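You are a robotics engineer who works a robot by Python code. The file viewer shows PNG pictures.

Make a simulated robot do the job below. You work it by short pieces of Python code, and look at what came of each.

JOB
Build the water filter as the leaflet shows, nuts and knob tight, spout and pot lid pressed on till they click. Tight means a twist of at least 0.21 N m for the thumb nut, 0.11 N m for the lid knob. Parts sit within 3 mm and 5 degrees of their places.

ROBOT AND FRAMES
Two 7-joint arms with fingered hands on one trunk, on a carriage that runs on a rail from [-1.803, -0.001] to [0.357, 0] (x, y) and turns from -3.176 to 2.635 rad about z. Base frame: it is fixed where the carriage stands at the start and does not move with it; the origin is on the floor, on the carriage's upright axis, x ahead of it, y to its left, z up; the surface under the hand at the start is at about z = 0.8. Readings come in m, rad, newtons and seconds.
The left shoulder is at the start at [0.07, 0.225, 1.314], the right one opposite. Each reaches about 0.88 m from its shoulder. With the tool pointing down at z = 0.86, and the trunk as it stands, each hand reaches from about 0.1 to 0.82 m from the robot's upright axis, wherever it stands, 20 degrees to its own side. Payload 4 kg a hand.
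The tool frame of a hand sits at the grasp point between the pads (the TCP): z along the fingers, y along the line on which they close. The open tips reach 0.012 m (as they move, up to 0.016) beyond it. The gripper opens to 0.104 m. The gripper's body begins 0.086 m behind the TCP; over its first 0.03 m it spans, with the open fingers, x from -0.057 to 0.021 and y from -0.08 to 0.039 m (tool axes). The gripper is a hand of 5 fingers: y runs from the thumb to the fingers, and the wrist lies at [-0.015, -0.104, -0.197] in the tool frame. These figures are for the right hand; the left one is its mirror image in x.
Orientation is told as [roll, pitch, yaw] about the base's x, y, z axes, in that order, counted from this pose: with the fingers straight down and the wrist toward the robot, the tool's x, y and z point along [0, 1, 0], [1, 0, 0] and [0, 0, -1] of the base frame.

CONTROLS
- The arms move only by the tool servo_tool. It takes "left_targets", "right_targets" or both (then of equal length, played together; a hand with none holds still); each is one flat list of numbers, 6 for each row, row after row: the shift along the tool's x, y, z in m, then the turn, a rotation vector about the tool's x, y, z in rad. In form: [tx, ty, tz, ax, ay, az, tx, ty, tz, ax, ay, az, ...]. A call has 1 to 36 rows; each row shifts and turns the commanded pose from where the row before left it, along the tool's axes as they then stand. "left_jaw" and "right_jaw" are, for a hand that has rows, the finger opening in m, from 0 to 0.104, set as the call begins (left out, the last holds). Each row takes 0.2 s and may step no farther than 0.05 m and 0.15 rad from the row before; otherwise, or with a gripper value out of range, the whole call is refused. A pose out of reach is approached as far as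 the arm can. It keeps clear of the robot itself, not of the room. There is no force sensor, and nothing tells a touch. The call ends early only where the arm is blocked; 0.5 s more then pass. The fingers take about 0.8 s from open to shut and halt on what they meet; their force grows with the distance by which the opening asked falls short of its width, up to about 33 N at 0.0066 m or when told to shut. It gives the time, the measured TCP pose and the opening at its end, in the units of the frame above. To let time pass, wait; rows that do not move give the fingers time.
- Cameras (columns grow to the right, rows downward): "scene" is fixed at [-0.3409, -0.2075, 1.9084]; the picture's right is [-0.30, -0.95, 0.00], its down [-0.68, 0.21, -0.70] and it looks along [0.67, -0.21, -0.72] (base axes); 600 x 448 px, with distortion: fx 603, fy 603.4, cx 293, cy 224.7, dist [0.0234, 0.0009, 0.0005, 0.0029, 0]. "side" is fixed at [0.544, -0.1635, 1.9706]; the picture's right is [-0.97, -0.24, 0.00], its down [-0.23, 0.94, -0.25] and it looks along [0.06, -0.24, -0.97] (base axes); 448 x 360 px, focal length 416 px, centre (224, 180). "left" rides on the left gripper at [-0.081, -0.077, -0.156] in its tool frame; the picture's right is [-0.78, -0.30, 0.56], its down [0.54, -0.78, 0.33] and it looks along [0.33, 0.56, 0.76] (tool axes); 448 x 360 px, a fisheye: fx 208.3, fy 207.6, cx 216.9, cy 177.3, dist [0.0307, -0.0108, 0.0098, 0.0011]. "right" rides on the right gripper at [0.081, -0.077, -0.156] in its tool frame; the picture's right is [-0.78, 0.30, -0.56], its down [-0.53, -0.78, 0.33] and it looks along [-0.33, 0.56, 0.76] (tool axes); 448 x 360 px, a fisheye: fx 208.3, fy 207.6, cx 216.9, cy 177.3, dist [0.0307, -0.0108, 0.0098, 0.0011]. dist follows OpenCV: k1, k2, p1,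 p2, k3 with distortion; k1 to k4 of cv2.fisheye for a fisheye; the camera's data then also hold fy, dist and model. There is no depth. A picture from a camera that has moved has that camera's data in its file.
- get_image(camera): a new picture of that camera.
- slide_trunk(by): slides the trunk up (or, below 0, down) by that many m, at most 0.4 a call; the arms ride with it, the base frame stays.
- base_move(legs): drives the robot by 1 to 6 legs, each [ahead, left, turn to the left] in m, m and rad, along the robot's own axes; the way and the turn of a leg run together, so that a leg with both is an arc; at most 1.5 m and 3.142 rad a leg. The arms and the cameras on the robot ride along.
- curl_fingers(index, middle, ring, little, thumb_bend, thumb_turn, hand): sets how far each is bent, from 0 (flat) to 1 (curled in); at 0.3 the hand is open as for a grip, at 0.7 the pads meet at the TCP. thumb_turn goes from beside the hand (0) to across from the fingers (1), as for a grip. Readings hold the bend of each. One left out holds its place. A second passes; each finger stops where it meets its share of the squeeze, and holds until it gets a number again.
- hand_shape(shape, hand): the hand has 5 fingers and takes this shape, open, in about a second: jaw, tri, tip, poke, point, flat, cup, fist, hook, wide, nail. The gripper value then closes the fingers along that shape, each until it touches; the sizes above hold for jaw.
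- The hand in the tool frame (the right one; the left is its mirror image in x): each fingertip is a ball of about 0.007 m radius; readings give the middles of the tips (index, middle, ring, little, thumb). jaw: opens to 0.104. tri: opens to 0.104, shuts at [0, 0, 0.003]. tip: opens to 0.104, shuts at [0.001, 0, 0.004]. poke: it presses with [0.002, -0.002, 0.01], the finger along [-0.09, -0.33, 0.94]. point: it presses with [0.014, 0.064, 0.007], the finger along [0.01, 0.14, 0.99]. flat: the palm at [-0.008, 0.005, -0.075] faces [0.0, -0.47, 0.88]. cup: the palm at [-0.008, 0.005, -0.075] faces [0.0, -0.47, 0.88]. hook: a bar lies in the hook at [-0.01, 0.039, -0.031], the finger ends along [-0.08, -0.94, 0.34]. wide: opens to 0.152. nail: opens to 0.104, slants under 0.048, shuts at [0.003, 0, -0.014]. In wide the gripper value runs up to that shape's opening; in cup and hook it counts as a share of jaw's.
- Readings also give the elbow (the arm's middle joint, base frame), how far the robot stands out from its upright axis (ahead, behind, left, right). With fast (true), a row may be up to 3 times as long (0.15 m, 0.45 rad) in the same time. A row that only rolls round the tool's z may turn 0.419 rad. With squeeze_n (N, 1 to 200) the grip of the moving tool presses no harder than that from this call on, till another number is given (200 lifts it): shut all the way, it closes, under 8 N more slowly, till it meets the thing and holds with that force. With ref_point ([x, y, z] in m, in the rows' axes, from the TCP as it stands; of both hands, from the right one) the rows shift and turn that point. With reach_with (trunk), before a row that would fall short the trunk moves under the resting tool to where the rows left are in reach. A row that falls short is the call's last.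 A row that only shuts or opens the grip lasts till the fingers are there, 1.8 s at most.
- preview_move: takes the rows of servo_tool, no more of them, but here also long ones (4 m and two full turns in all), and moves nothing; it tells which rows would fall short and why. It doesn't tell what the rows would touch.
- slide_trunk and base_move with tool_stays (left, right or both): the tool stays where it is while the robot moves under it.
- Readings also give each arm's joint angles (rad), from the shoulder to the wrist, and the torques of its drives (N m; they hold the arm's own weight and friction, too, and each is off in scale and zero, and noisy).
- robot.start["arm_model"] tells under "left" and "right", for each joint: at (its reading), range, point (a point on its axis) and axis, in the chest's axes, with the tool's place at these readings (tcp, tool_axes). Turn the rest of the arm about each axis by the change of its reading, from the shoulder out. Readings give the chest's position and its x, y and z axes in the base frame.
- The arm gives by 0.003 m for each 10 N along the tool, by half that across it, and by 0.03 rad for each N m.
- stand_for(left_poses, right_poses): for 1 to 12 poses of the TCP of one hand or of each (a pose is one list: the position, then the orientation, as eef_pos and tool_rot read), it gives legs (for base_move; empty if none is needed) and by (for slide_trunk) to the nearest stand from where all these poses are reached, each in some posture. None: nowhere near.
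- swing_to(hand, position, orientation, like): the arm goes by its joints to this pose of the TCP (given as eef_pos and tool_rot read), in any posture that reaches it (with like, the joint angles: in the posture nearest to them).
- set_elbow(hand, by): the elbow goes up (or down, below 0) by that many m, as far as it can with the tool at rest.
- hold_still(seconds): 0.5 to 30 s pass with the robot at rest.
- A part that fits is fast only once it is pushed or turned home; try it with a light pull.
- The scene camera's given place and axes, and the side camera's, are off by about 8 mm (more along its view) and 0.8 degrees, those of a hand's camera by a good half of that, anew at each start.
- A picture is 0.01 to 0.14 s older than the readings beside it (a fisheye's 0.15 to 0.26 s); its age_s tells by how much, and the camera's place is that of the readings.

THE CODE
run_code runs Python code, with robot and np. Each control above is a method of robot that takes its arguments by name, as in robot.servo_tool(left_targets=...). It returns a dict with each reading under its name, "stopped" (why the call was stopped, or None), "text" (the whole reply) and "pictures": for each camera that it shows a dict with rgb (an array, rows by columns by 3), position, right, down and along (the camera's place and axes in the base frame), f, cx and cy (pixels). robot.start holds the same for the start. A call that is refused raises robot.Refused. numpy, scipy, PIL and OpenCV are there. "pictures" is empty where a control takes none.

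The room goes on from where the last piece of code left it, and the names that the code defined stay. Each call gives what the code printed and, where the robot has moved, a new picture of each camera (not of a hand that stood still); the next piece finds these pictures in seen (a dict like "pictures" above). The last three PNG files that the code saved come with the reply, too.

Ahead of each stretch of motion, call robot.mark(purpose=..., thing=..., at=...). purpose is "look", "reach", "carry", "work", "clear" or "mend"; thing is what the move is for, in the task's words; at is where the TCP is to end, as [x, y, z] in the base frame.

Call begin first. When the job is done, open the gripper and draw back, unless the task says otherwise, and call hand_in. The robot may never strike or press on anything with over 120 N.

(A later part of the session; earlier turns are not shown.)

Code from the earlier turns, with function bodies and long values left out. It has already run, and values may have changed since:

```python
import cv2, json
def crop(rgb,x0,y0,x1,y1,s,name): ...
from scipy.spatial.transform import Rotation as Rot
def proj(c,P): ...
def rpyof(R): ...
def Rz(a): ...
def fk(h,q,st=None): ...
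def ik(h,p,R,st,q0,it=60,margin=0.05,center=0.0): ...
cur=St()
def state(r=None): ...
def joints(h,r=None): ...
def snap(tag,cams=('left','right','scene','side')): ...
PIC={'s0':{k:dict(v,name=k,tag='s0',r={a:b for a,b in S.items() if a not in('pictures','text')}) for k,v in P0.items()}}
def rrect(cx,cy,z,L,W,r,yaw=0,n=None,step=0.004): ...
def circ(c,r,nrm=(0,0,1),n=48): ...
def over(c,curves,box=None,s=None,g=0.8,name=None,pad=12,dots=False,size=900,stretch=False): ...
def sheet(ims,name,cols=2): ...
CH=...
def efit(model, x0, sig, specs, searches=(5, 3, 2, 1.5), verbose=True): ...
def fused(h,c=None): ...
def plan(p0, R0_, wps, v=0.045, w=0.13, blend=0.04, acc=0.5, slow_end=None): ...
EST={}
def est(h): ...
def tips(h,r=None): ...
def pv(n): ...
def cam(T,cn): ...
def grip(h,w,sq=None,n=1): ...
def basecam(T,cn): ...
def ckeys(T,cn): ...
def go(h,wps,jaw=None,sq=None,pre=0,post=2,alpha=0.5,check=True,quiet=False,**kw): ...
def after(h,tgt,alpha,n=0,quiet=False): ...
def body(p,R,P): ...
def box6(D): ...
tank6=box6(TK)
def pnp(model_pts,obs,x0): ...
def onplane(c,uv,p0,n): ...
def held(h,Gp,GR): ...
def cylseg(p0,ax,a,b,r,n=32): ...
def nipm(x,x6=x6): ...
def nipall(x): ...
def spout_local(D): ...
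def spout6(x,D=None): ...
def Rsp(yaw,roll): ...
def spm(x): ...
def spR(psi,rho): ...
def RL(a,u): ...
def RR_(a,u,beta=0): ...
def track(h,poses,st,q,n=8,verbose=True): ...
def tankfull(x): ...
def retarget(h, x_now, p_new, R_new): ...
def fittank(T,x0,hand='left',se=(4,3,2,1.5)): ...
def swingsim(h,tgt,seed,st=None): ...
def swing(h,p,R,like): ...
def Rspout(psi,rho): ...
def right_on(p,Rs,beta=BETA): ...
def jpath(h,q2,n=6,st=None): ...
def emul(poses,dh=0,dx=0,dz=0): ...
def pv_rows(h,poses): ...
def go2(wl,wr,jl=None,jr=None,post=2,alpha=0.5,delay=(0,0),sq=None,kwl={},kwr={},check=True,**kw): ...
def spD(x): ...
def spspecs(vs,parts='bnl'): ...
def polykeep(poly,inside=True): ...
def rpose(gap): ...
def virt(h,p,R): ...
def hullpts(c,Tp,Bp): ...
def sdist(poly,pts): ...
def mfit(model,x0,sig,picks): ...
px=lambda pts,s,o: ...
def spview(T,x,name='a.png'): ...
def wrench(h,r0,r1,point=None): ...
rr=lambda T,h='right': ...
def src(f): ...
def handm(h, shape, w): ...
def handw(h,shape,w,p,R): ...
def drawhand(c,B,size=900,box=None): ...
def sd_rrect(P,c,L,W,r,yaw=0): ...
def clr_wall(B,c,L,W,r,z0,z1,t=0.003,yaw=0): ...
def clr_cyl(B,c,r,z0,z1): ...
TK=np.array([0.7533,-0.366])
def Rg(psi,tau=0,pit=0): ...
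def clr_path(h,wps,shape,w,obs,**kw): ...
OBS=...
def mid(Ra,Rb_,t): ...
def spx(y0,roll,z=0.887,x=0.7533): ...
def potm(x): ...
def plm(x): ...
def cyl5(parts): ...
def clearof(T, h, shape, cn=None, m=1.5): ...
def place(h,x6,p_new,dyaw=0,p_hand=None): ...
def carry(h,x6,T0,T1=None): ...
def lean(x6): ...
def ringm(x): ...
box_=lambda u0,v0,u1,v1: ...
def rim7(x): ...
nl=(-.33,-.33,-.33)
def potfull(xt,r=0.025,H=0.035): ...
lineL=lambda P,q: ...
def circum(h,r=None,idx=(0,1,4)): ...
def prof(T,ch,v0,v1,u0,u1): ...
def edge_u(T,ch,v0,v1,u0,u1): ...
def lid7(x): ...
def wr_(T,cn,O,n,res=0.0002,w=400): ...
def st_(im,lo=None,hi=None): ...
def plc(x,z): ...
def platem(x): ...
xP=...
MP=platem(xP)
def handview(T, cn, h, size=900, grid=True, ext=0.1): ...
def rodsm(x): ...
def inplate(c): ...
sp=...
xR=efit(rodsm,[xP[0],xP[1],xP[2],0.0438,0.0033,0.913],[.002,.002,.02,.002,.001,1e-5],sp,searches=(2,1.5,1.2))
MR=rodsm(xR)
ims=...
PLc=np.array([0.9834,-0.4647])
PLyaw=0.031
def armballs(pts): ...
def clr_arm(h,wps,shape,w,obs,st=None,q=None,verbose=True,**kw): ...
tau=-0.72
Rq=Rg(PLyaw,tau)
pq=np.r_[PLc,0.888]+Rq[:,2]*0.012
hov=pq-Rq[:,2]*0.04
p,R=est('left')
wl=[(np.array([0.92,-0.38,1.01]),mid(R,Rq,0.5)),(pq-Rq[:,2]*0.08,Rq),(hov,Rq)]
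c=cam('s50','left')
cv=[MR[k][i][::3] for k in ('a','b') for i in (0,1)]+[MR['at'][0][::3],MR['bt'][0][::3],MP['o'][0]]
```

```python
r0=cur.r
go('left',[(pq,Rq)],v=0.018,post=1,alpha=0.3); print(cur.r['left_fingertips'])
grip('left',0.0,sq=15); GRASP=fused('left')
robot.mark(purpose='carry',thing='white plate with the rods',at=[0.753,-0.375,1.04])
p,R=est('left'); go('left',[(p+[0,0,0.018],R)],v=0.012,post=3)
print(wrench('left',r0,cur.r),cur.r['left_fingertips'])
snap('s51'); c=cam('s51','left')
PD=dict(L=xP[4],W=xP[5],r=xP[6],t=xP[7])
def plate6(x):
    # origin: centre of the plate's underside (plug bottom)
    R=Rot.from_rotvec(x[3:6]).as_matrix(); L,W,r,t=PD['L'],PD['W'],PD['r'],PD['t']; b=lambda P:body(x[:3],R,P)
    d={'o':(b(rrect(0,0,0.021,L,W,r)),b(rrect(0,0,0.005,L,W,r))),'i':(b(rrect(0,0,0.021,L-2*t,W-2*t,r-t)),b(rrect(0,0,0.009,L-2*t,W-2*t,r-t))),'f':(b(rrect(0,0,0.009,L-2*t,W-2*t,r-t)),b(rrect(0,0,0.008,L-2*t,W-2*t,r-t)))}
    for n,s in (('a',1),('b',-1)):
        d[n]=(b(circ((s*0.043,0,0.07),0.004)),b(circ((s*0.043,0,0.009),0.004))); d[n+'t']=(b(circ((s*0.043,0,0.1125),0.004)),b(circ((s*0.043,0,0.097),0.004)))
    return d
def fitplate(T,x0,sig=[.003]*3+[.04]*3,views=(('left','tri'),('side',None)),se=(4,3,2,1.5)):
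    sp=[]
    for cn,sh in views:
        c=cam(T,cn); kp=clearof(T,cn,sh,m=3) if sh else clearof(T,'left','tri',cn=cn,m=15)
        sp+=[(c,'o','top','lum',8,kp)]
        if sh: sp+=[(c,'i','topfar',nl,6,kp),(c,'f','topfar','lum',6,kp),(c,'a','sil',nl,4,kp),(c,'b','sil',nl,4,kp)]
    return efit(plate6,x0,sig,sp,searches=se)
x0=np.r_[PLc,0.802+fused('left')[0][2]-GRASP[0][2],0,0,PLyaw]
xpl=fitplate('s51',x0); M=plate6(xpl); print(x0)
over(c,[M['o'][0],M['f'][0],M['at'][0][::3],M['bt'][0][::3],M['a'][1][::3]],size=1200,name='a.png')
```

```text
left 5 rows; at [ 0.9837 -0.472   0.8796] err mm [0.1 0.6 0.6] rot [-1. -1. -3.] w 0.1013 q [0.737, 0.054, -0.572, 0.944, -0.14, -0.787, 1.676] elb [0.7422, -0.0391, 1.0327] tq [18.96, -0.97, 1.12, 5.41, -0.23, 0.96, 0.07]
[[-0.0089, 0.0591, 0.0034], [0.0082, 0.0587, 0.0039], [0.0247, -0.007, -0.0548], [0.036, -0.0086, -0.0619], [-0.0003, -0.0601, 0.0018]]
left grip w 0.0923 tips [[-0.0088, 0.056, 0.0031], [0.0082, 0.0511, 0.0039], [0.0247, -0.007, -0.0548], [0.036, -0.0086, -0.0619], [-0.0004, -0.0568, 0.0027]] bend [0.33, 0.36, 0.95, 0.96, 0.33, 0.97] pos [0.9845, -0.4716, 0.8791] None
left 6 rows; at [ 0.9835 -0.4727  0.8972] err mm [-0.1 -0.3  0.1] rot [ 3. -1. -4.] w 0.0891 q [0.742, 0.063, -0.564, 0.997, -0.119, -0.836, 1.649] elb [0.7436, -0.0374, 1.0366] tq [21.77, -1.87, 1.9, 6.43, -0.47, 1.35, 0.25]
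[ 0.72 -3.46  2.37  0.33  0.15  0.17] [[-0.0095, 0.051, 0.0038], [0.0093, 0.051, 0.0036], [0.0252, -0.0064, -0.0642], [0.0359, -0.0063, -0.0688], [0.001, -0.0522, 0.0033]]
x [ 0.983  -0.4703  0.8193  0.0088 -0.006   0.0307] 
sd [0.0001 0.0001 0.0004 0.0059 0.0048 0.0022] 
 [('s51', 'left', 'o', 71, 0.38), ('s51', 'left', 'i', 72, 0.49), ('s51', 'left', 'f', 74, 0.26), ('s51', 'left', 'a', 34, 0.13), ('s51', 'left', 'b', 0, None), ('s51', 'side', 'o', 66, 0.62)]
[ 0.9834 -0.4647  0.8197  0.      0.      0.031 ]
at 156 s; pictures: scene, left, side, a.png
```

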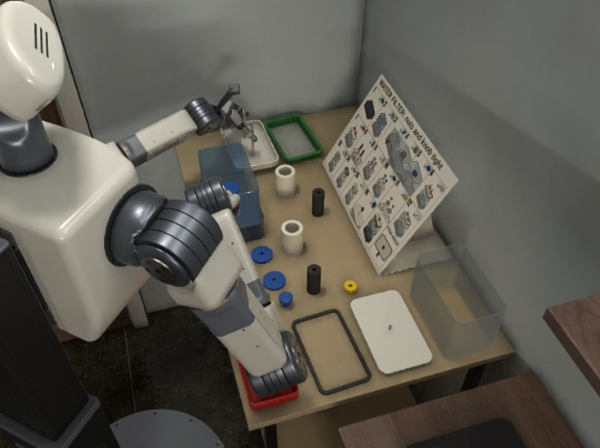

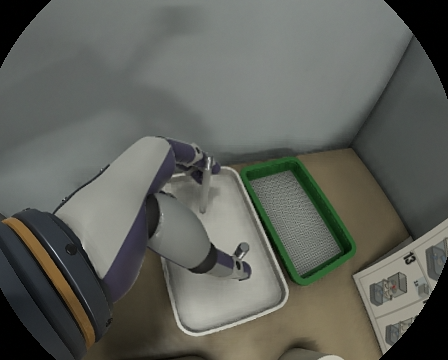

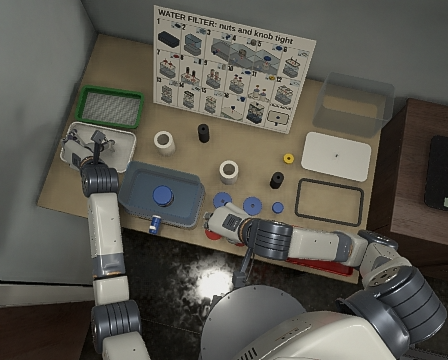

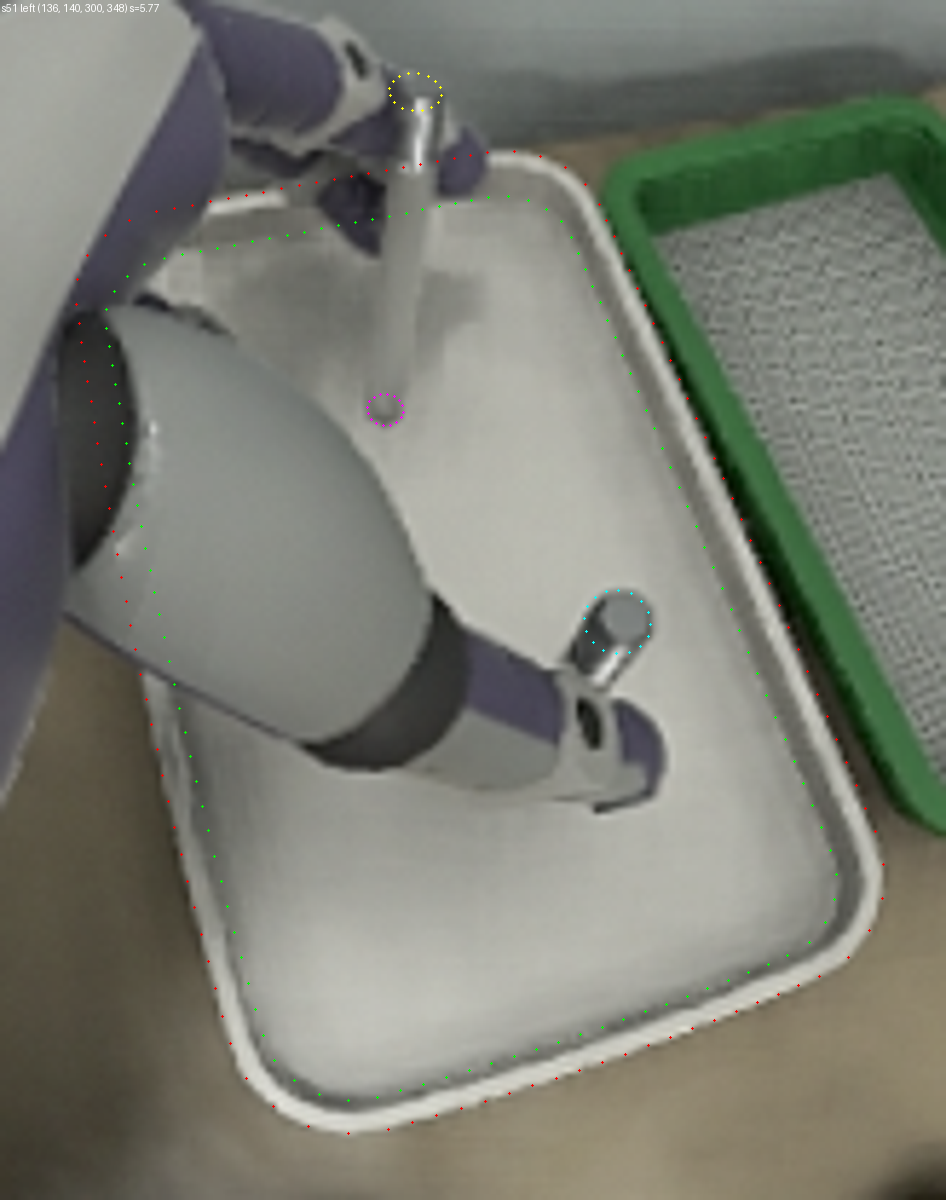

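```python
cur.r=robot.hold_still(seconds=1.5); print(cur.r['time_s'],cur.r['left_fingertips'],cur.r['left_gripper_width'])
snap('s52'); xpl2=fitplate('s52',xpl,se=(2,1.5)); print(1000*(xpl2-xpl))
a=PIC['s52']['left']['rgb'].astype(float)-PIC['s51']['left']['rgb'].astype(float)
crop(np.uint8(np.clip(128+3*a,0,255)),136,140,300,348,5,'a.png')
```

```text
157.5 [[-0.0095, 0.051, 0.0038], [0.0093, 0.051, 0.0036], [0.0247, -0.0052, -0.0652], [0.0369, -0.0066, -0.0702], [0.001, -0.0522, 0.0033]] 0.0891
x [ 0.9829 -0.4701  0.8185  0.0044 -0.0052  0.0313] 
sd [0.0001 0.0001 0.0004 0.0082 0.005  0.0021] 
 [('s52', 'left', 'o', 71, 0.34), ('s52', 'left', 'i', 72, 0.51), ('s52', 'left', 'f', 73, 0.24), ('s52', 'left', 'a', 35, 0.11), ('s52', 'left', 'b', 0, None), ('s52', 'side', 'o', 66, 0.49)]
[-0.0896  0.1978 -0.7772 -4.3258  0.7983  0.5676]
at 158 s; pictures: scene, side, a.png
```

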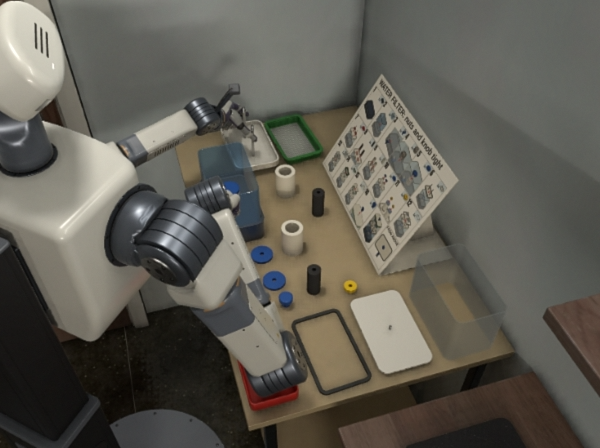

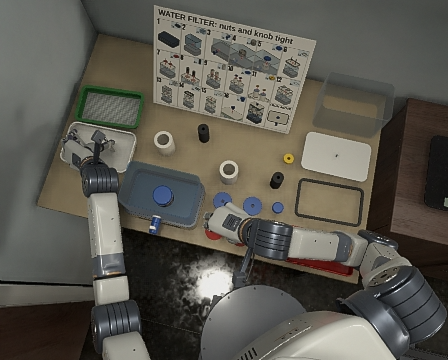

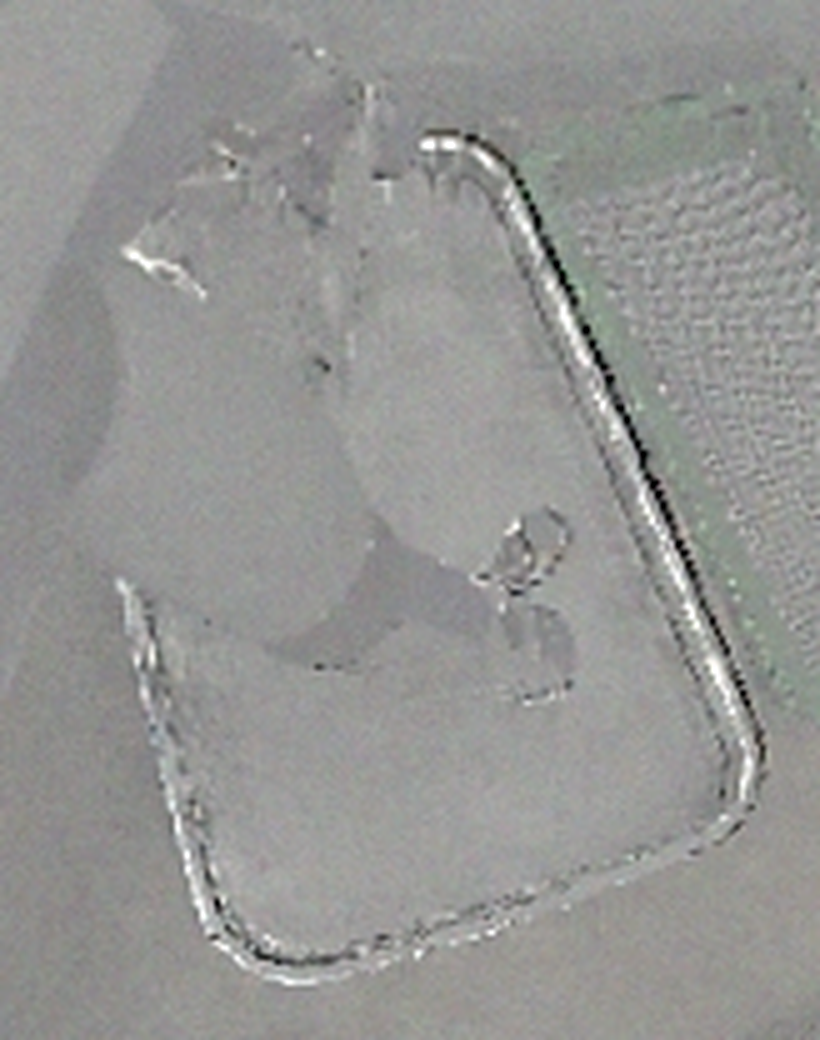

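```python
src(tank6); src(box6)
def tankrim(x):
    cx,cy,yaw,z,L,W,r,t=x
    return {'o':(rrect(cx,cy,z,L,W,r,yaw),rrect(cx,cy,z-0.1,L,W,r,yaw)),'i':(rrect(cx,cy,z,L-2*t,W-2*t,r-t,yaw),rrect(cx,cy,z-0.1,L-2*t,W-2*t,r-t,yaw))}
sp=[]
for T,cn,sh in [('s37','left','tri'),('s39','left','tri'),('s49','left','tri'),('s32','left','tip'),('s33','right','tri'),('s49','right','tri')]:
    kp=clearof(T,cn,sh,m=3); c=cam(T,cn); sp+=[(c,'o','topfar','blue',4,kp),(c,'o','topnear',(1,.5,-.3),2,kp)]
sp+=[(cam('s50','side'),'o','topfar','blue',6),(cam('s50','scene'),'o','topfar','blue',6)]
xT=efit(tankrim,[0.7537,-0.365,0,0.959,0.1896,0.1146,0.017,0.003],[.002,.002,.01,.002,.001,.001,.002,1e-5],sp,searches=(3,2,1.5))
MT=tankrim(xT)
sheet([over(cam(T,cn),[MT['o'][0],MT['i'][0]],size=900) for T,cn in [('s49','left'),('s32','left'),('s49','right'),('s45','left')]],'a.png')
```

```text
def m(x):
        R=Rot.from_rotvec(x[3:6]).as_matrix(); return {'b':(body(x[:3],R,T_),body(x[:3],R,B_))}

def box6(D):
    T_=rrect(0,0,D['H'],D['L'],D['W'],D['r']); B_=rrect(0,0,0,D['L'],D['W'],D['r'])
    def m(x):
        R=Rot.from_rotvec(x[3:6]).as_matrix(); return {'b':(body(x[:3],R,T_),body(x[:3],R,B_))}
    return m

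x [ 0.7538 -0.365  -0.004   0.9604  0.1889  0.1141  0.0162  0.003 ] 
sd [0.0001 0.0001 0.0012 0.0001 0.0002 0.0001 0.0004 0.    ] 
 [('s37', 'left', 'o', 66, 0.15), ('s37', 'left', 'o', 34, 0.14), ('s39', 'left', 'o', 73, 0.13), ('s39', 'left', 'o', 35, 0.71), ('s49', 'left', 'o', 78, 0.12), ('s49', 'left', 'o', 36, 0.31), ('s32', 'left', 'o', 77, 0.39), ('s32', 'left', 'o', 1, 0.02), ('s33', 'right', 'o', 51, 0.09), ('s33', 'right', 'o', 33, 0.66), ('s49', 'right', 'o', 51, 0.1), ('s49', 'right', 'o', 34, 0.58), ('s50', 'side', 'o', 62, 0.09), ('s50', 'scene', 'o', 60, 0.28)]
at 158 s; pictures: a.png
```

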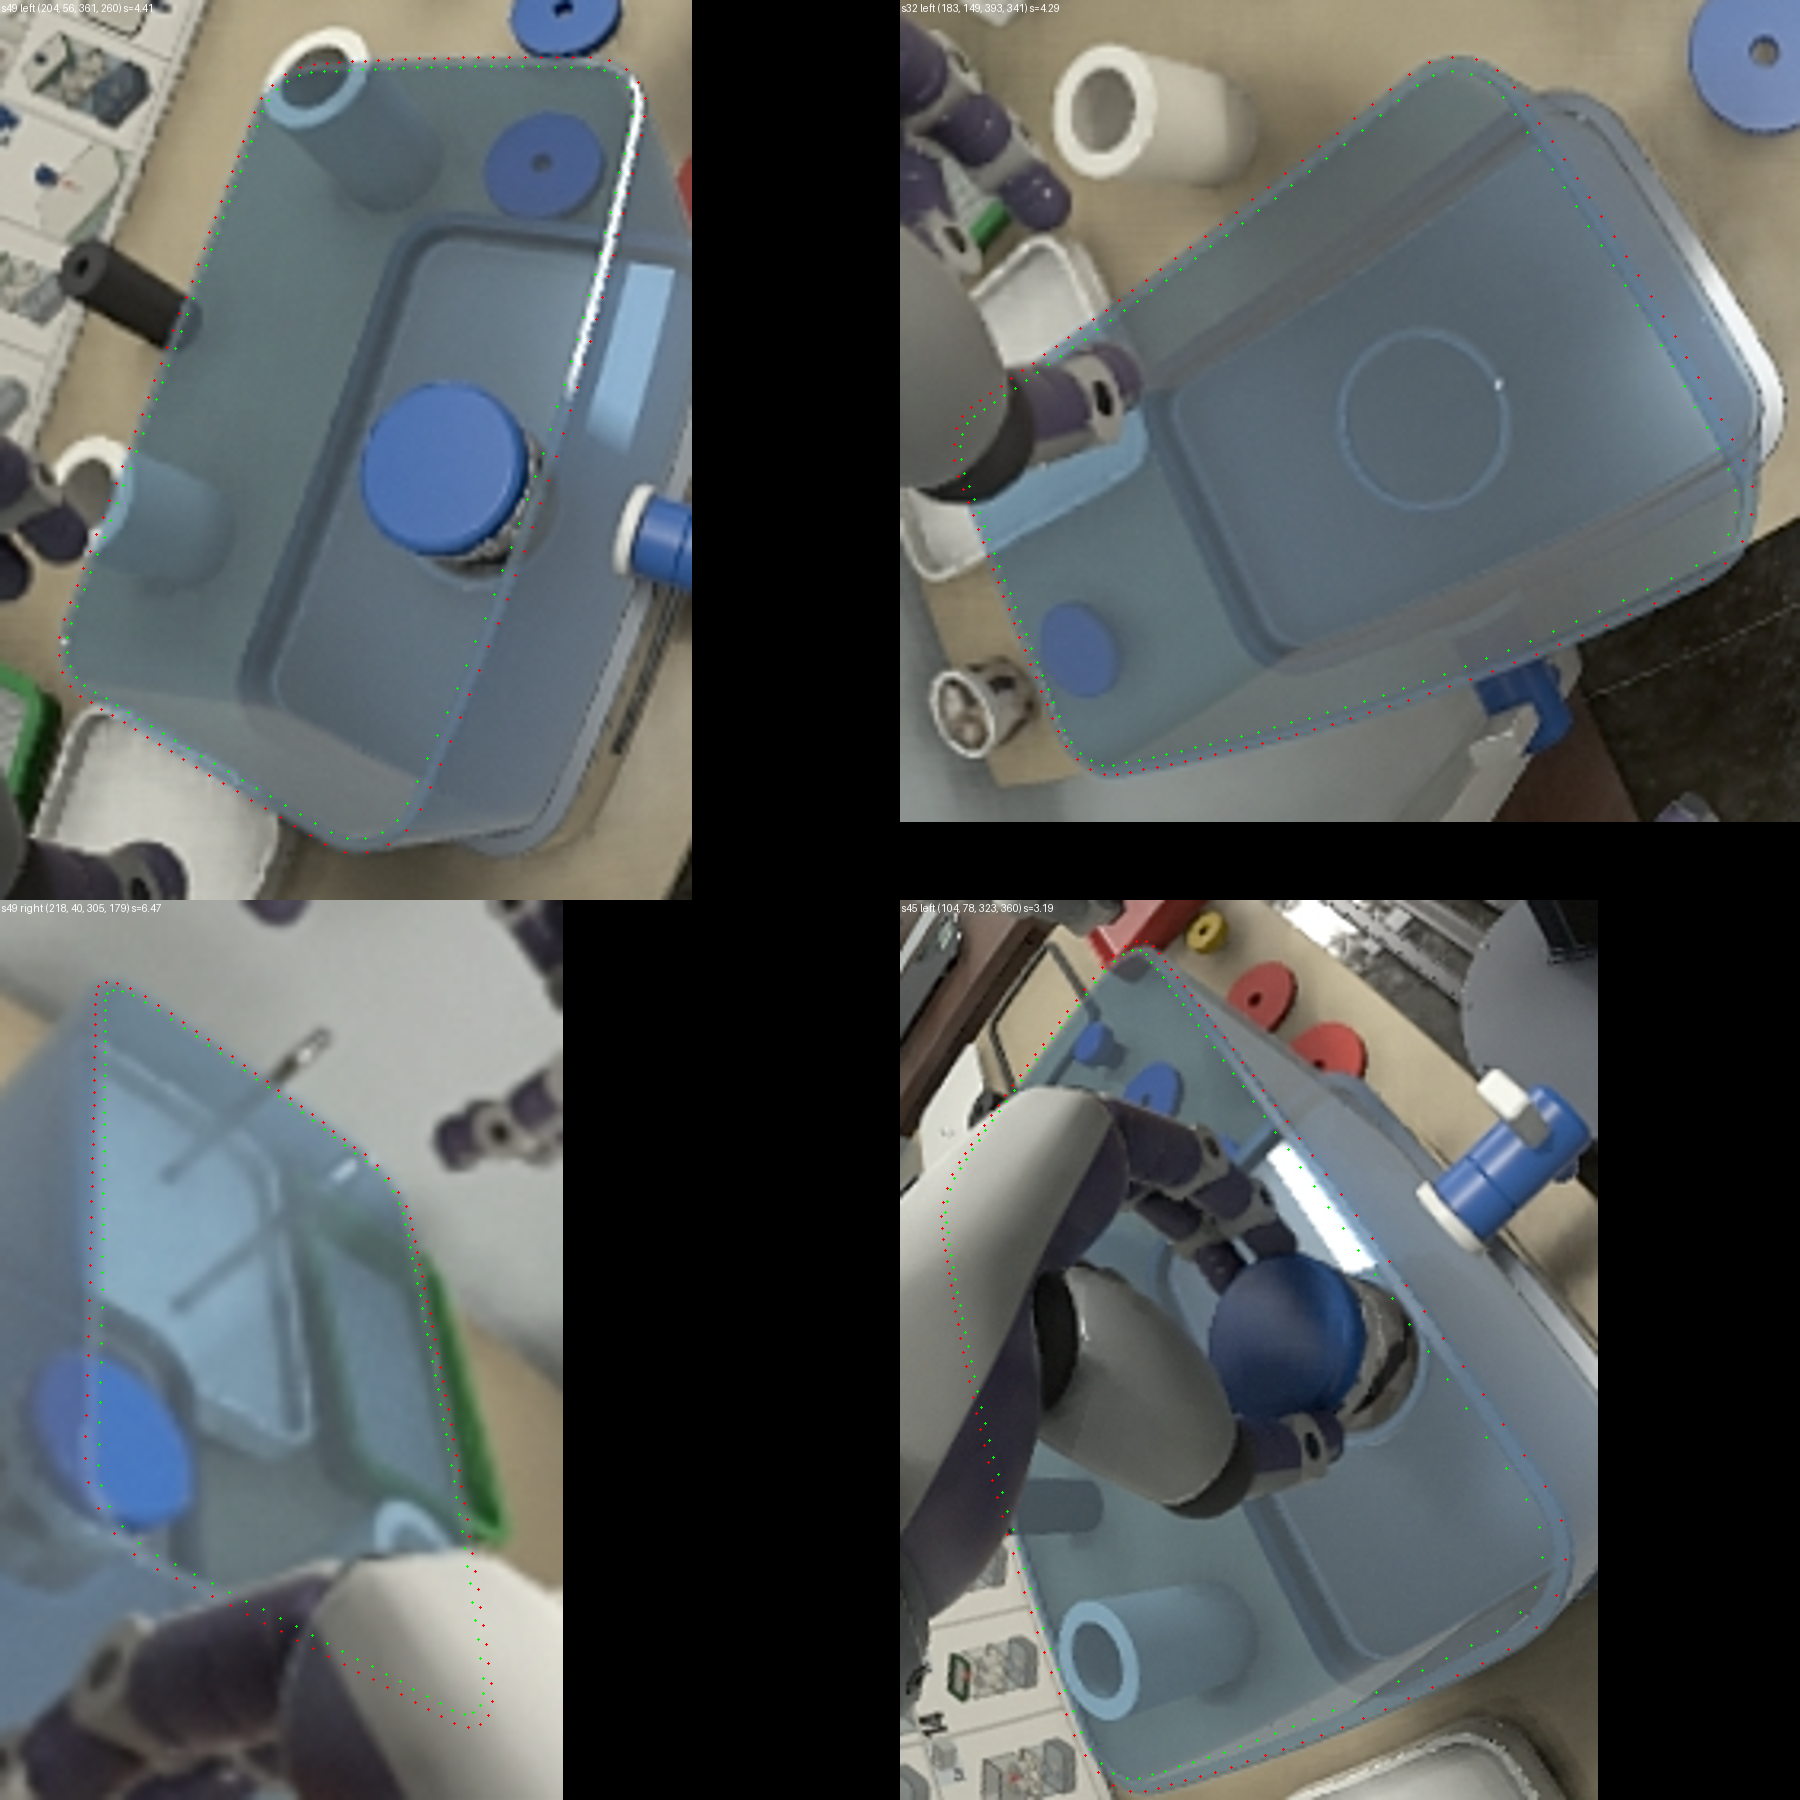

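```python
TK=xT[:2].copy(); TKyaw=-0.003; ZR=0.960
xh=0.5*(xpl+xpl2); xh[3:5]=0
pp,Rp=place('left',xh,[TK[0],TK[1],ZR+0.009],TKyaw); print(pp,rpyof(Rp))
p,R=est('left')
wl=[(np.r_[p[0]-0.005,p[1]+0.01,pp[2]+0.02],R),(pp+[0.03,-0.01,0.025],Rp),(pp,Rp)]
clr_arm('left',wl,'tri',0.09,{k:OBS[k] for k in ('tank','spout','wall')},blend=0.035)
ps=plan(p,R,wl,blend=0.035,v=0.01,w=0.045); off=xh[:3]-p
print('plate clr',min((clr_wall(np.c_[rrect(*(p_+off),0.2,0.125,0.02),np.zeros(120)],TK,0.1896,0.1146,0.017,0.85,0.96,0.06).min(),tuple(np.round(p_,3))) for p_,R_ in ps[:-4]))
go('left',wl,blend=0.035,v=0.03,acc=0.3,slow_end=0.2,post=3)
snap('s53'); print(cur.r['left_fingertips'])
x0=carry('left',xh,'s52','s53'); print(x0)
xpl=fitplate('s53',x0); M=plate6(xpl)
cv=[M['o'][0],M['o'][1],MT['o'][0]]
sheet([over(cam('s53',cn),cv,size=900) for cn in ('left','right','side','scene')],'a.png')
```

```text
[ 0.7543 -0.3677  1.0472] [-0.7174 -0.001  -0.0083]
left ikerr 0.000 qend [ 0.46  0.07 -0.72  2.09 -0.27 -1.69  1.64] q6 max 1.71 q4 max 2.09 elb [0.69 0.01 0.98] {'tank': (0.039, 73, array([ 0.983, -0.472,  0.907]))}
plate clr (np.float64(0.025766663815702584), (np.float64(0.781), np.float64(-0.377), np.float64(1.064)))
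left 21 rows; at [ 0.7547 -0.3678  1.046 ] err mm [ 0.4 -0.1 -1.2] rot [-5. -2.  7.] w 0.0892 q [0.588, 0.204, -0.871, 2.093, -0.152, -1.735, 1.847] elb [0.7387, 0.0227, 1.0025] tq [15.25, -2.66, 4.63, 4.31, -0.91, 1.07, 0.25]
[[-0.0076, 0.0516, 0.0046], [0.0082, 0.051, 0.0042], [0.0247, -0.0052, -0.0652], [0.0369, -0.0066, -0.0702], [0.001, -0.0522, 0.0033]]
[ 0.7544 -0.3656  0.9678 -0.0048 -0.0022  0.0037]
x [ 0.754  -0.3673  0.9691 -0.0089 -0.0131  0.0069] 
sd [0.0001 0.0001 0.0004 0.0045 0.005  0.0023] 
 [('s53', 'left', 'o', 72, 0.69), ('s53', 'left', 'i', 72, 0.29), ('s53', 'left', 'f', 75, 0.13), ('s53', 'left', 'a', 41, 0.12), ('s53', 'left', 'b', 0, None), ('s53', 'side', 'o', 76, 0.54)]
at 162 s; pictures: scene, left, side, a.png
```

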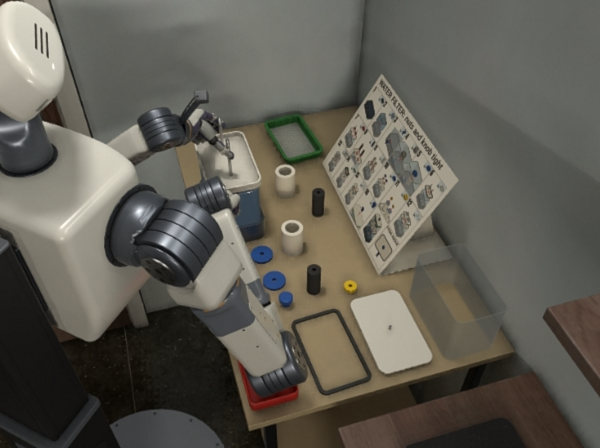

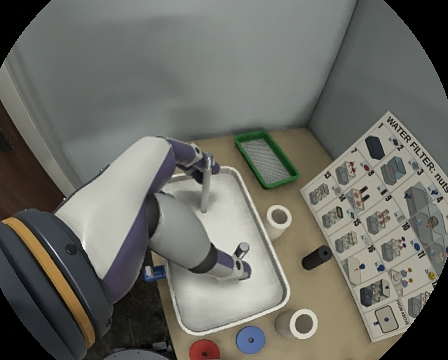

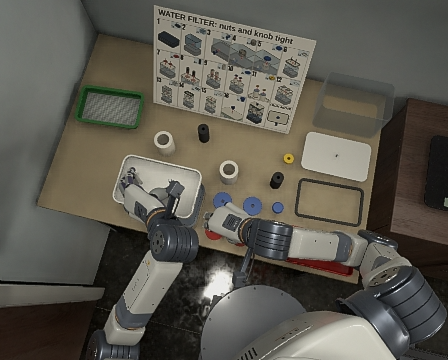

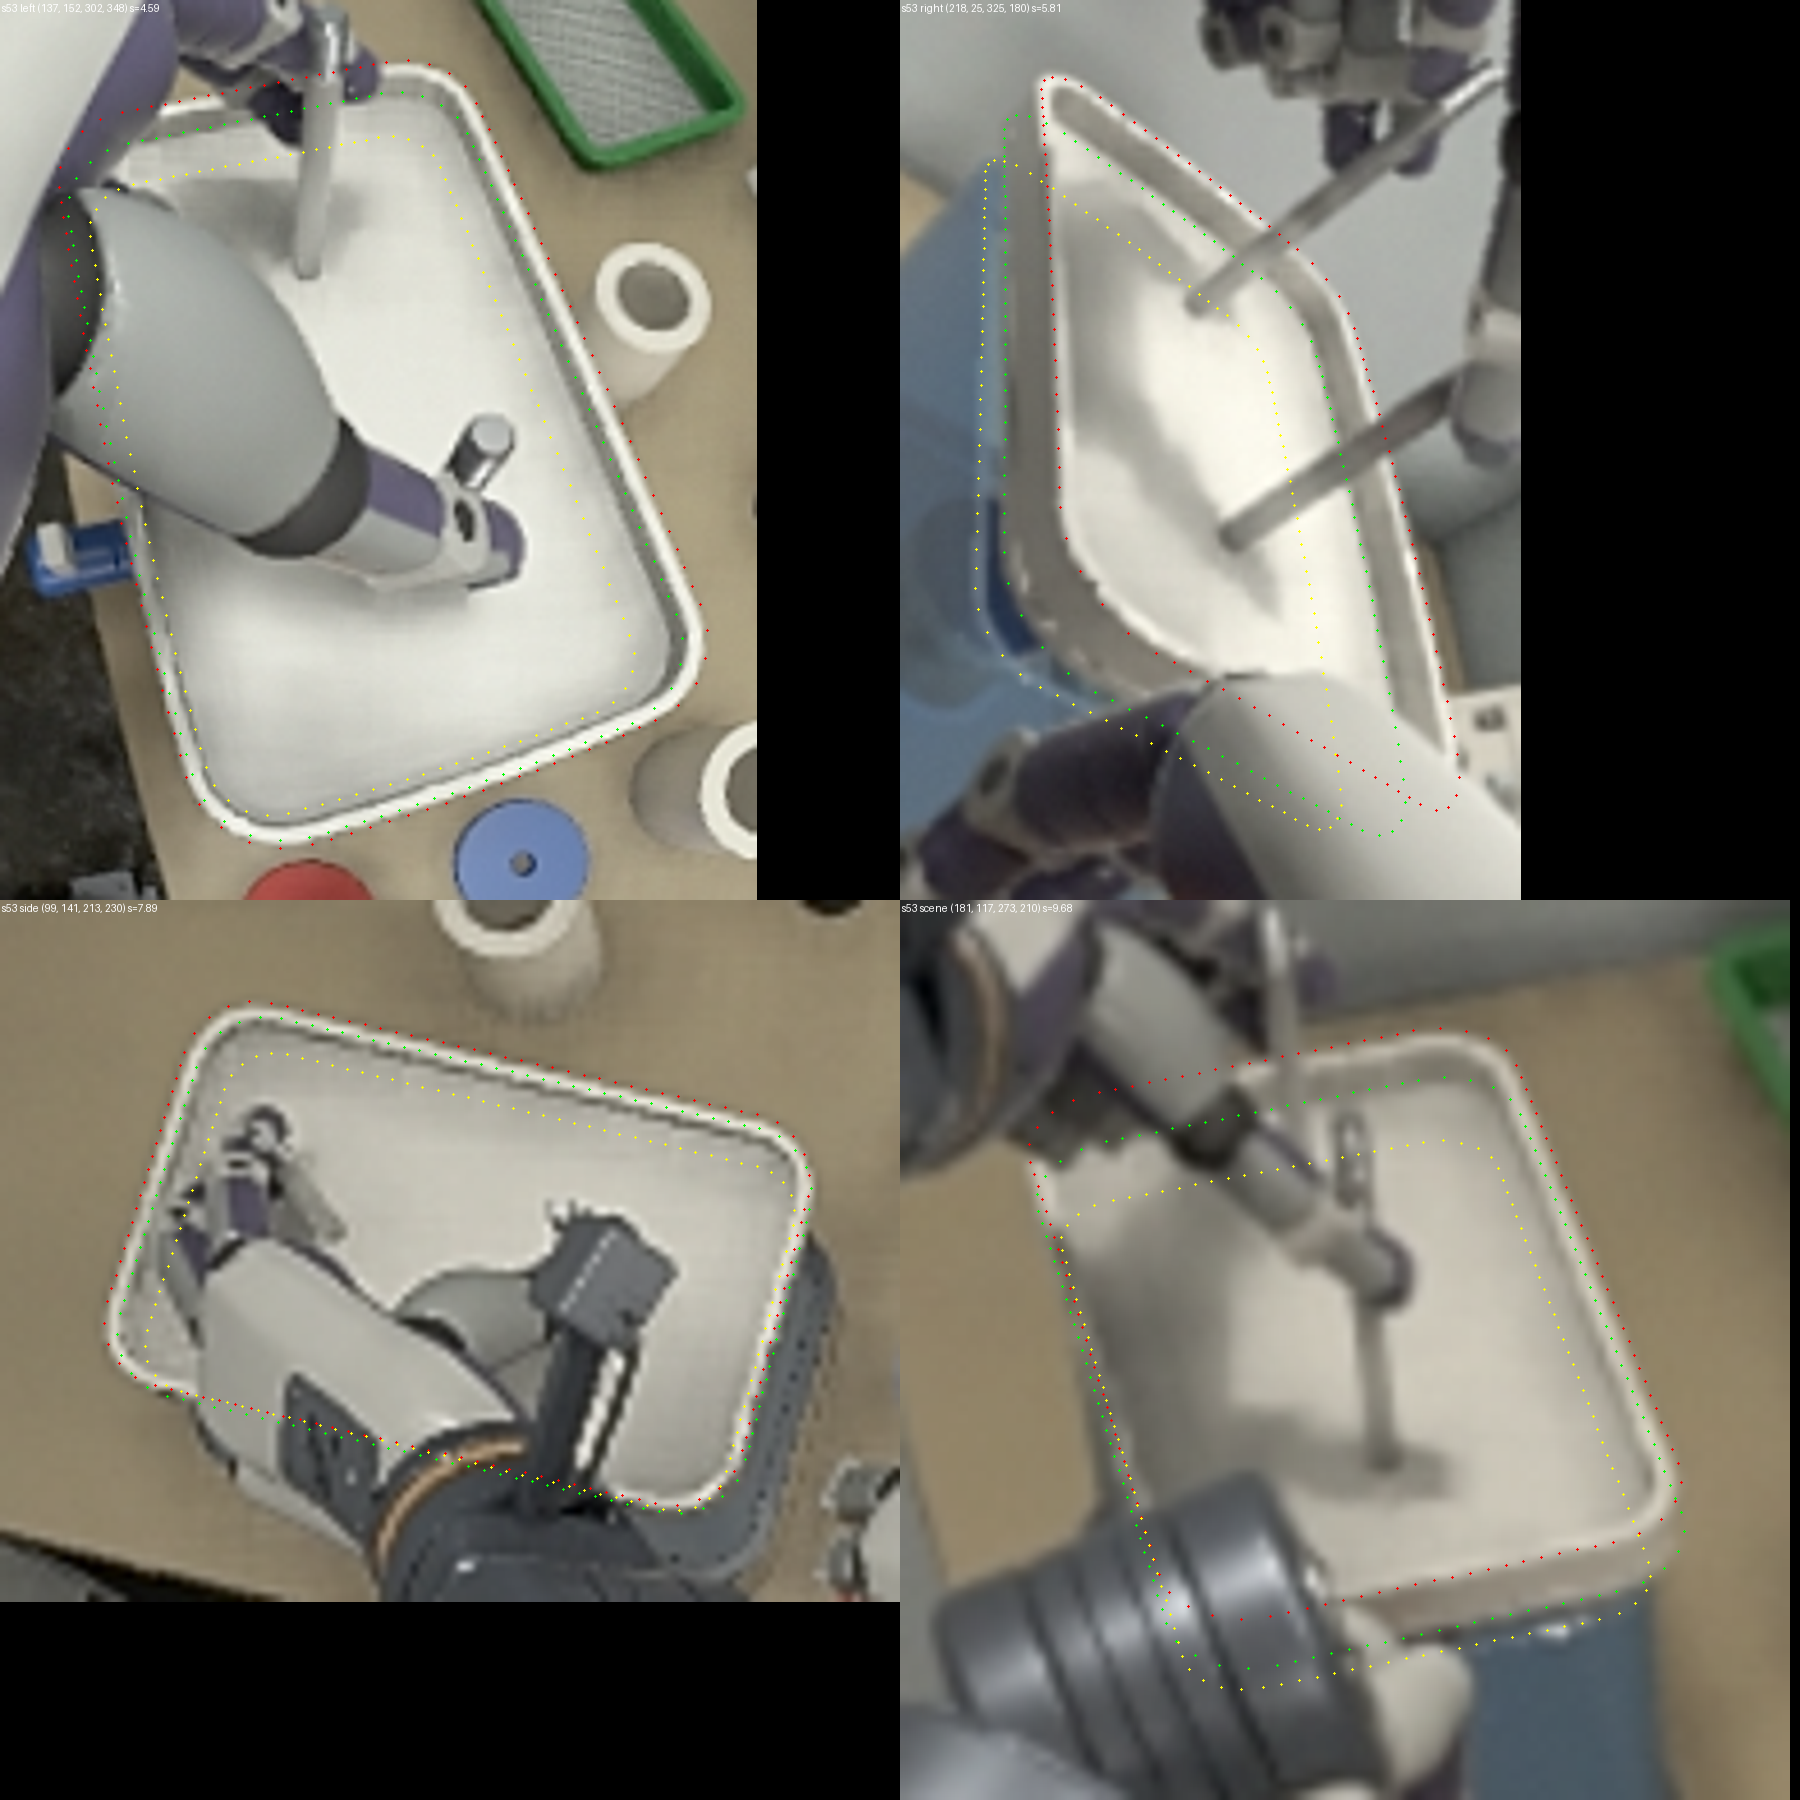

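```python
def plate9(x):
    PD.update(L=x[6],W=x[7],t=x[8]); return plate6(x[:6])
def plspecs(T,lsh='tri',rsh='tri'):
    c=cam(T,'left'); kp=clearof(T,'left',lsh,m=3)
    sp=[(c,'o','top','lum',8,kp),(c,'i','topfar',nl,6,kp),(c,'f','topfar','lum',6,kp),(c,'a','sil',nl,4,kp)]
    c=cam(T,'right'); kp=clearof(T,'right',rsh,m=3); sp+=[(c,'o','top','lum',8,kp),(c,'i','topfar',nl,6,kp),(c,'f','topfar','lum',6,kp)]
    for cn in ('side','scene'):
        c=cam(T,cn); kp=clearof(T,'left',lsh,cn=cn,m=15); sp+=[(c,'o','top','lum',8,kp),(c,'i','topfar',nl,6,kp)]
    return sp
x9=efit(plate9,np.r_[xpl,0.199,0.124,0.0042],[.003]*3+[.03]*3+[.002,.002,.001],plspecs('s53'),searches=(2,1.5,1.2)); plate9(x9); xpl=x9[:6]
xT2=efit(tankrim,xT,[.002,.002,1e-5,1e-5,1e-5,1e-5,1e-5,1e-5],[(cam('s52','right'),'o','topfar','blue',4,clearof('s52','right','tri',m=3))],searches=(2,1.5))
print(cam('s52','right')['position'],cam('s53','right')['position'])
```

```text
x [ 0.7543 -0.3671  0.9684 -0.0046 -0.0084  0.0032  0.1998  0.1245  0.0041] 
sd [0.0002 0.0001 0.0002 0.0026 0.0023 0.0018 0.0005 0.0003 0.0001] 
 [('s53', 'left', 'o', 71, 0.09), ('s53', 'left', 'i', 72, 0.3), ('s53', 'left', 'f', 75, 0.21), ('s53', 'left', 'a', 41, 0.1), ('s53', 'right', 'o', 94, 0.66), ('s53', 'right', 'i', 56, 0.44), ('s53', 'right', 'f', 51, 0.15), ('s53', 'side', 'o', 75, 0.36), ('s53', 'side', 'i', 45, 0.36), ('s53', 'scene', 'o', 72, 0.15), ('s53', 'scene', 'i', 40, 0.48)]
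x [ 0.7547 -0.365  -0.004   0.9604  0.1889  0.1141  0.0162  0.003 ] 
sd [0.0005 0.0004 0.     0.     0.     0.     0.     0.    ] 
 [('s52', 'right', 'o', 51, 0.04)]
[ 0.5239 -0.2001  1.1042] [ 0.5238 -0.2     1.1042]
at 162 s; pictures: none, as the robot has not moved
```

```python
pm,Rm=fused('left'); EST['left']=(pm,Rm); r0=cur.r
xh=xpl.copy(); xh[3:5]*=0.5
pt,Rt=place('left',xh,[0.754,-0.365,0.954],TKyaw,p_hand=(pm,Rm)); print(pt-pm)
go('left',[(pt+[0,0,0.010],Rt),(pt,Rt)],v=0.004,blend=0.001,alpha=0,post=3)
print(wrench('left',r0,cur.r),cur.r['left_fingertips'])
snap('s54')
x0=carry('left',xh,'s53','s54'); print(x0)
xpl=efit(plate6,x0,[.003]*3+[.03]*3,plspecs('s54'),searches=(3,2,1.5,1.2)); M=plate6(xpl)
cv=[M['o'][0],M['o'][1]]
sheet([over(cam('s54',cn),cv,size=900,pad=20) for cn in ('right','scene')],'a.png')
```

```text
[ 0.0001  0.002  -0.0144]
left 8 rows; at [ 0.7539 -0.3658  1.0332] err mm [-0.9  0.1  1.7] rot [ 1.  2. -6.] w 0.0892 q [0.56, 0.222, -0.873, 2.087, -0.15, -1.696, 1.848] elb [0.7394, 0.0341, 0.9982] tq [13.1, -1.27, 2.91, 3.92, -0.49, 0.61, 0.15]
[-1.95  2.17 -3.54 -0.26 -0.23  0.06] [[-0.0076, 0.0516, 0.0046], [0.0082, 0.051, 0.0042], [0.0247, -0.0052, -0.0652], [0.0369, -0.0066, -0.0702], [0.0001, -0.0531, 0.0027]]
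[ 0.753  -0.3648  0.9557  0.001   0.0019 -0.0089]
x [ 0.7532 -0.3655  0.9556 -0.008  -0.0032 -0.0067] 
sd [0.0001 0.0001 0.0002 0.0023 0.0021 0.0016] 
 [('s54', 'left', 'o', 71, 0.1), ('s54', 'left', 'i', 72, 0.34), ('s54', 'left', 'f', 74, 0.22), ('s54', 'left', 'a', 39, 0.22), ('s54', 'right', 'o', 92, 0.54), ('s54', 'right', 'i', 52, 0.38), ('s54', 'right', 'f', 49, 0.17), ('s54', 'side', 'o', 76, 0.26), ('s54', 'side', 'i', 46, 0.22), ('s54', 'scene', 'o', 68, 0.08), ('s54', 'scene', 'i', 39, 0.4)]
at 164 s; pictures: scene, left, side, a.png
```

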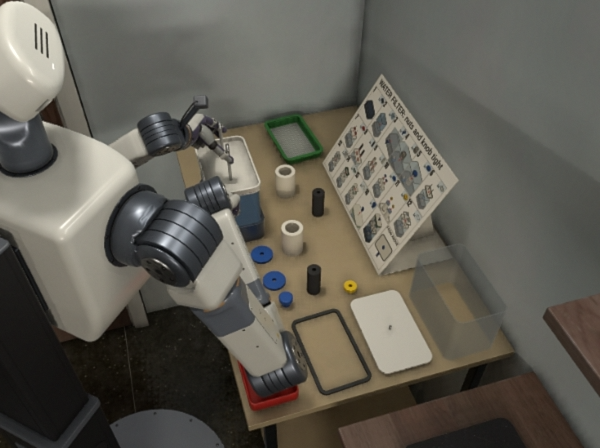

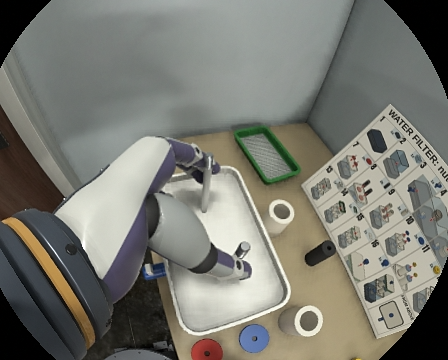

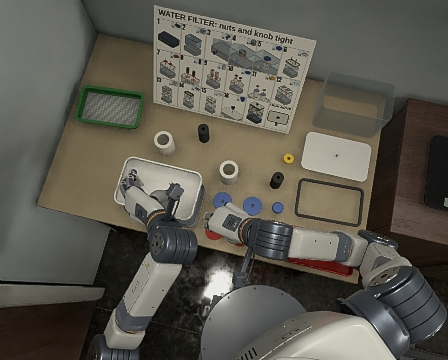

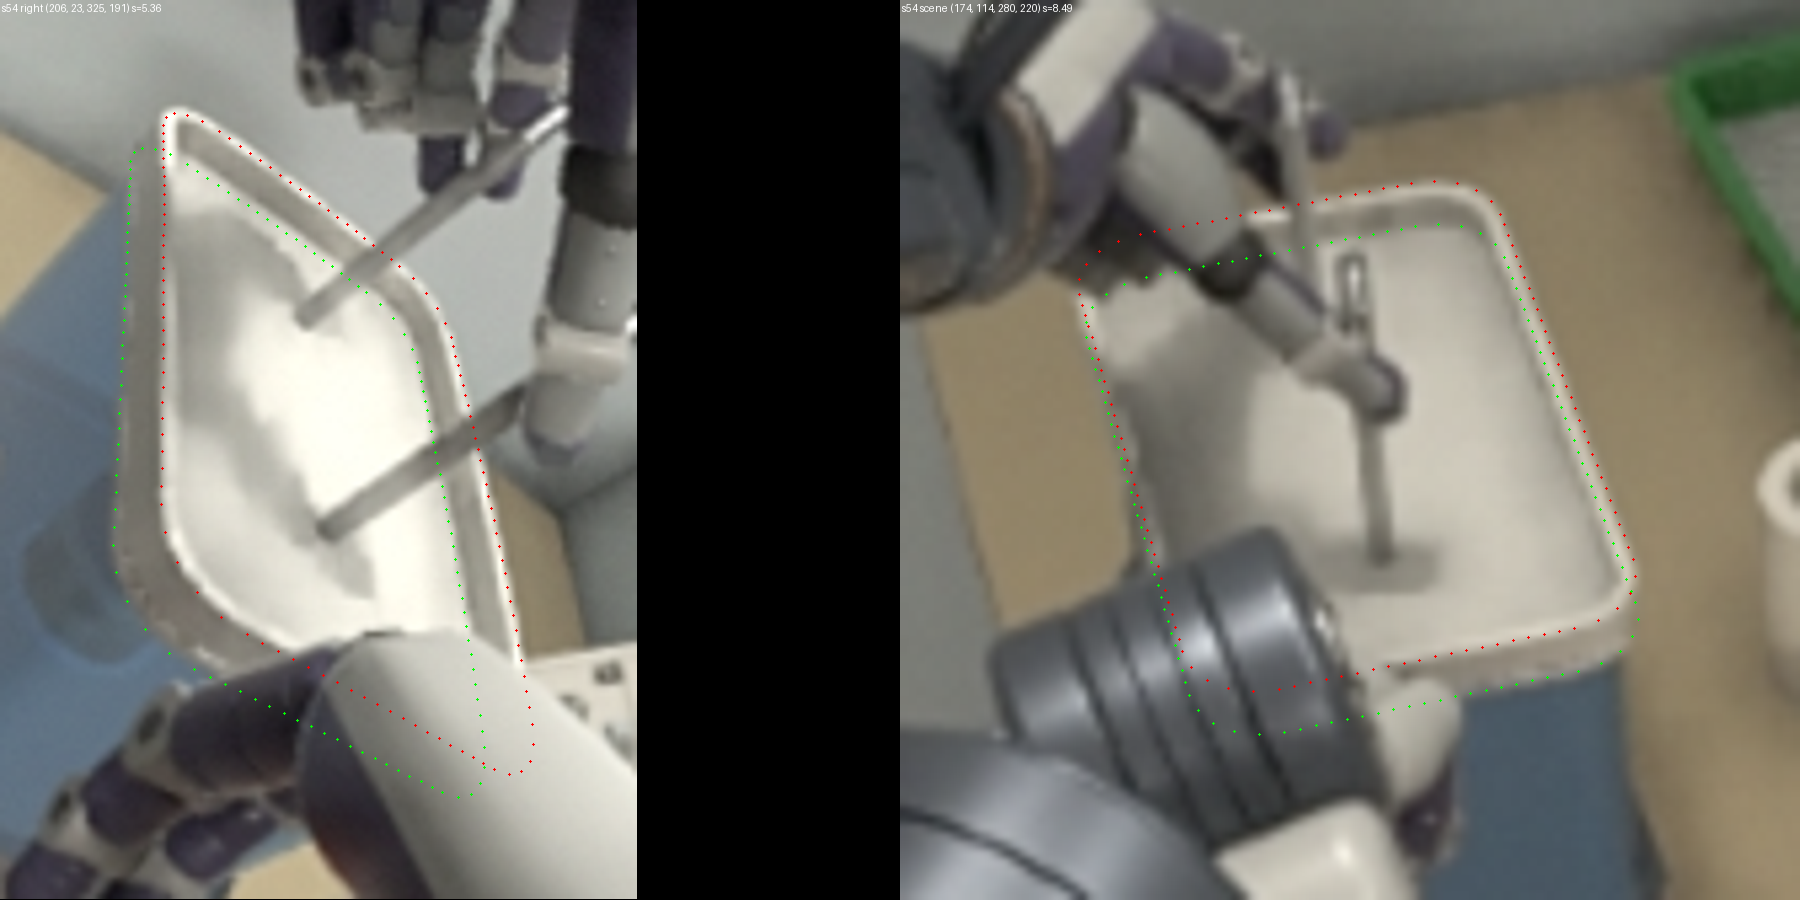

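```python
RA=np.r_[xpl[:2]+0.043*Rz(xpl[5])[:2,0],1.068]; RB=np.r_[xpl[:2]-0.043*Rz(xpl[5])[:2,0],1.068]; print(RA,RB)
def disc(x): return {'o':(circ((x[0],x[1],x[2]),x[3]),circ((x[0],x[1],x[5]),x[3])),'h':(circ((x[0],x[1],x[2]),x[4]),circ((x[0],x[1],x[2]-0.001),x[4]))}
def negc(ch): return tuple(-a for a in (CH[ch] if isinstance(ch,str) else ch))
print(CH)
DS={}
for n,ch,V in [('R1','red',[('s33','right'),('s31','left'),('s37','left'),('s49','left'),('s32','right'),('s45','left'),('s31','side')]),('R2','red',[('s33','right'),('s37','left'),('s49','left'),('s45','left'),('s31','side'),('s35','left')]),('B1','blue',[('s31','left'),('s32','left'),('s54','left'),('s31','side'),('s31','scene'),('s23','left')]),('B2','blue',[('s31','left'),('s32','left'),('s49','left'),('s31','side'),('s31','scene'),('s37','left')])]:
    sp=[]
    for T,cn in V: sp+=[(cam(T,cn),'o','sil',ch,8),(cam(T,cn),'h','top',negc(ch),8)]
    DS[n]=efit(disc,[pv(n+'.x'),pv(n+'.y'),0.806,0.026,0.0048,0.802],[.002,.002,.003,.001,.001,.002],sp,searches=(2,1.5,1.2),verbose=False); print(n,DS[n])
ims=[over(cam(T,cn),[a for k in 'oh' for a in disc(DS[n])[k]][:3],size=600,pad=6) for n,T,cn in [('R1','s32','right'),('R1','s31','left'),('R2','s45','left'),('B1','s31','left'),('B1','s32','right'),('B2','s49','left')]]
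sheet(ims,'a.png',3)
```

```text
[ 0.7962 -0.3658  1.068 ] [ 0.7102 -0.3652  1.068 ]
{'blue': (-1, 0, 1), 'red': (1, -1, 0), 'yellow': (0.5, 0.5, -1), 'green': (-0.5, 1, -0.5), 'lum': (0.33, 0.34, 0.33), 'dark': (-0.33, -0.34, -0.33), 'white': (-0.3, 0, 1.0)}
R1 [ 0.6013 -0.3175  0.8052  0.0267  0.0043  0.8046]
R2 [ 0.5262 -0.3176  0.8046  0.0265  0.0045  0.804 ]
B1 [ 0.5988 -0.4036  0.8067  0.0269  0.0042  0.8054]
B2 [ 0.5127 -0.4107  0.8068  0.0268  0.0042  0.8048]
at 164 s; pictures: a.png
```

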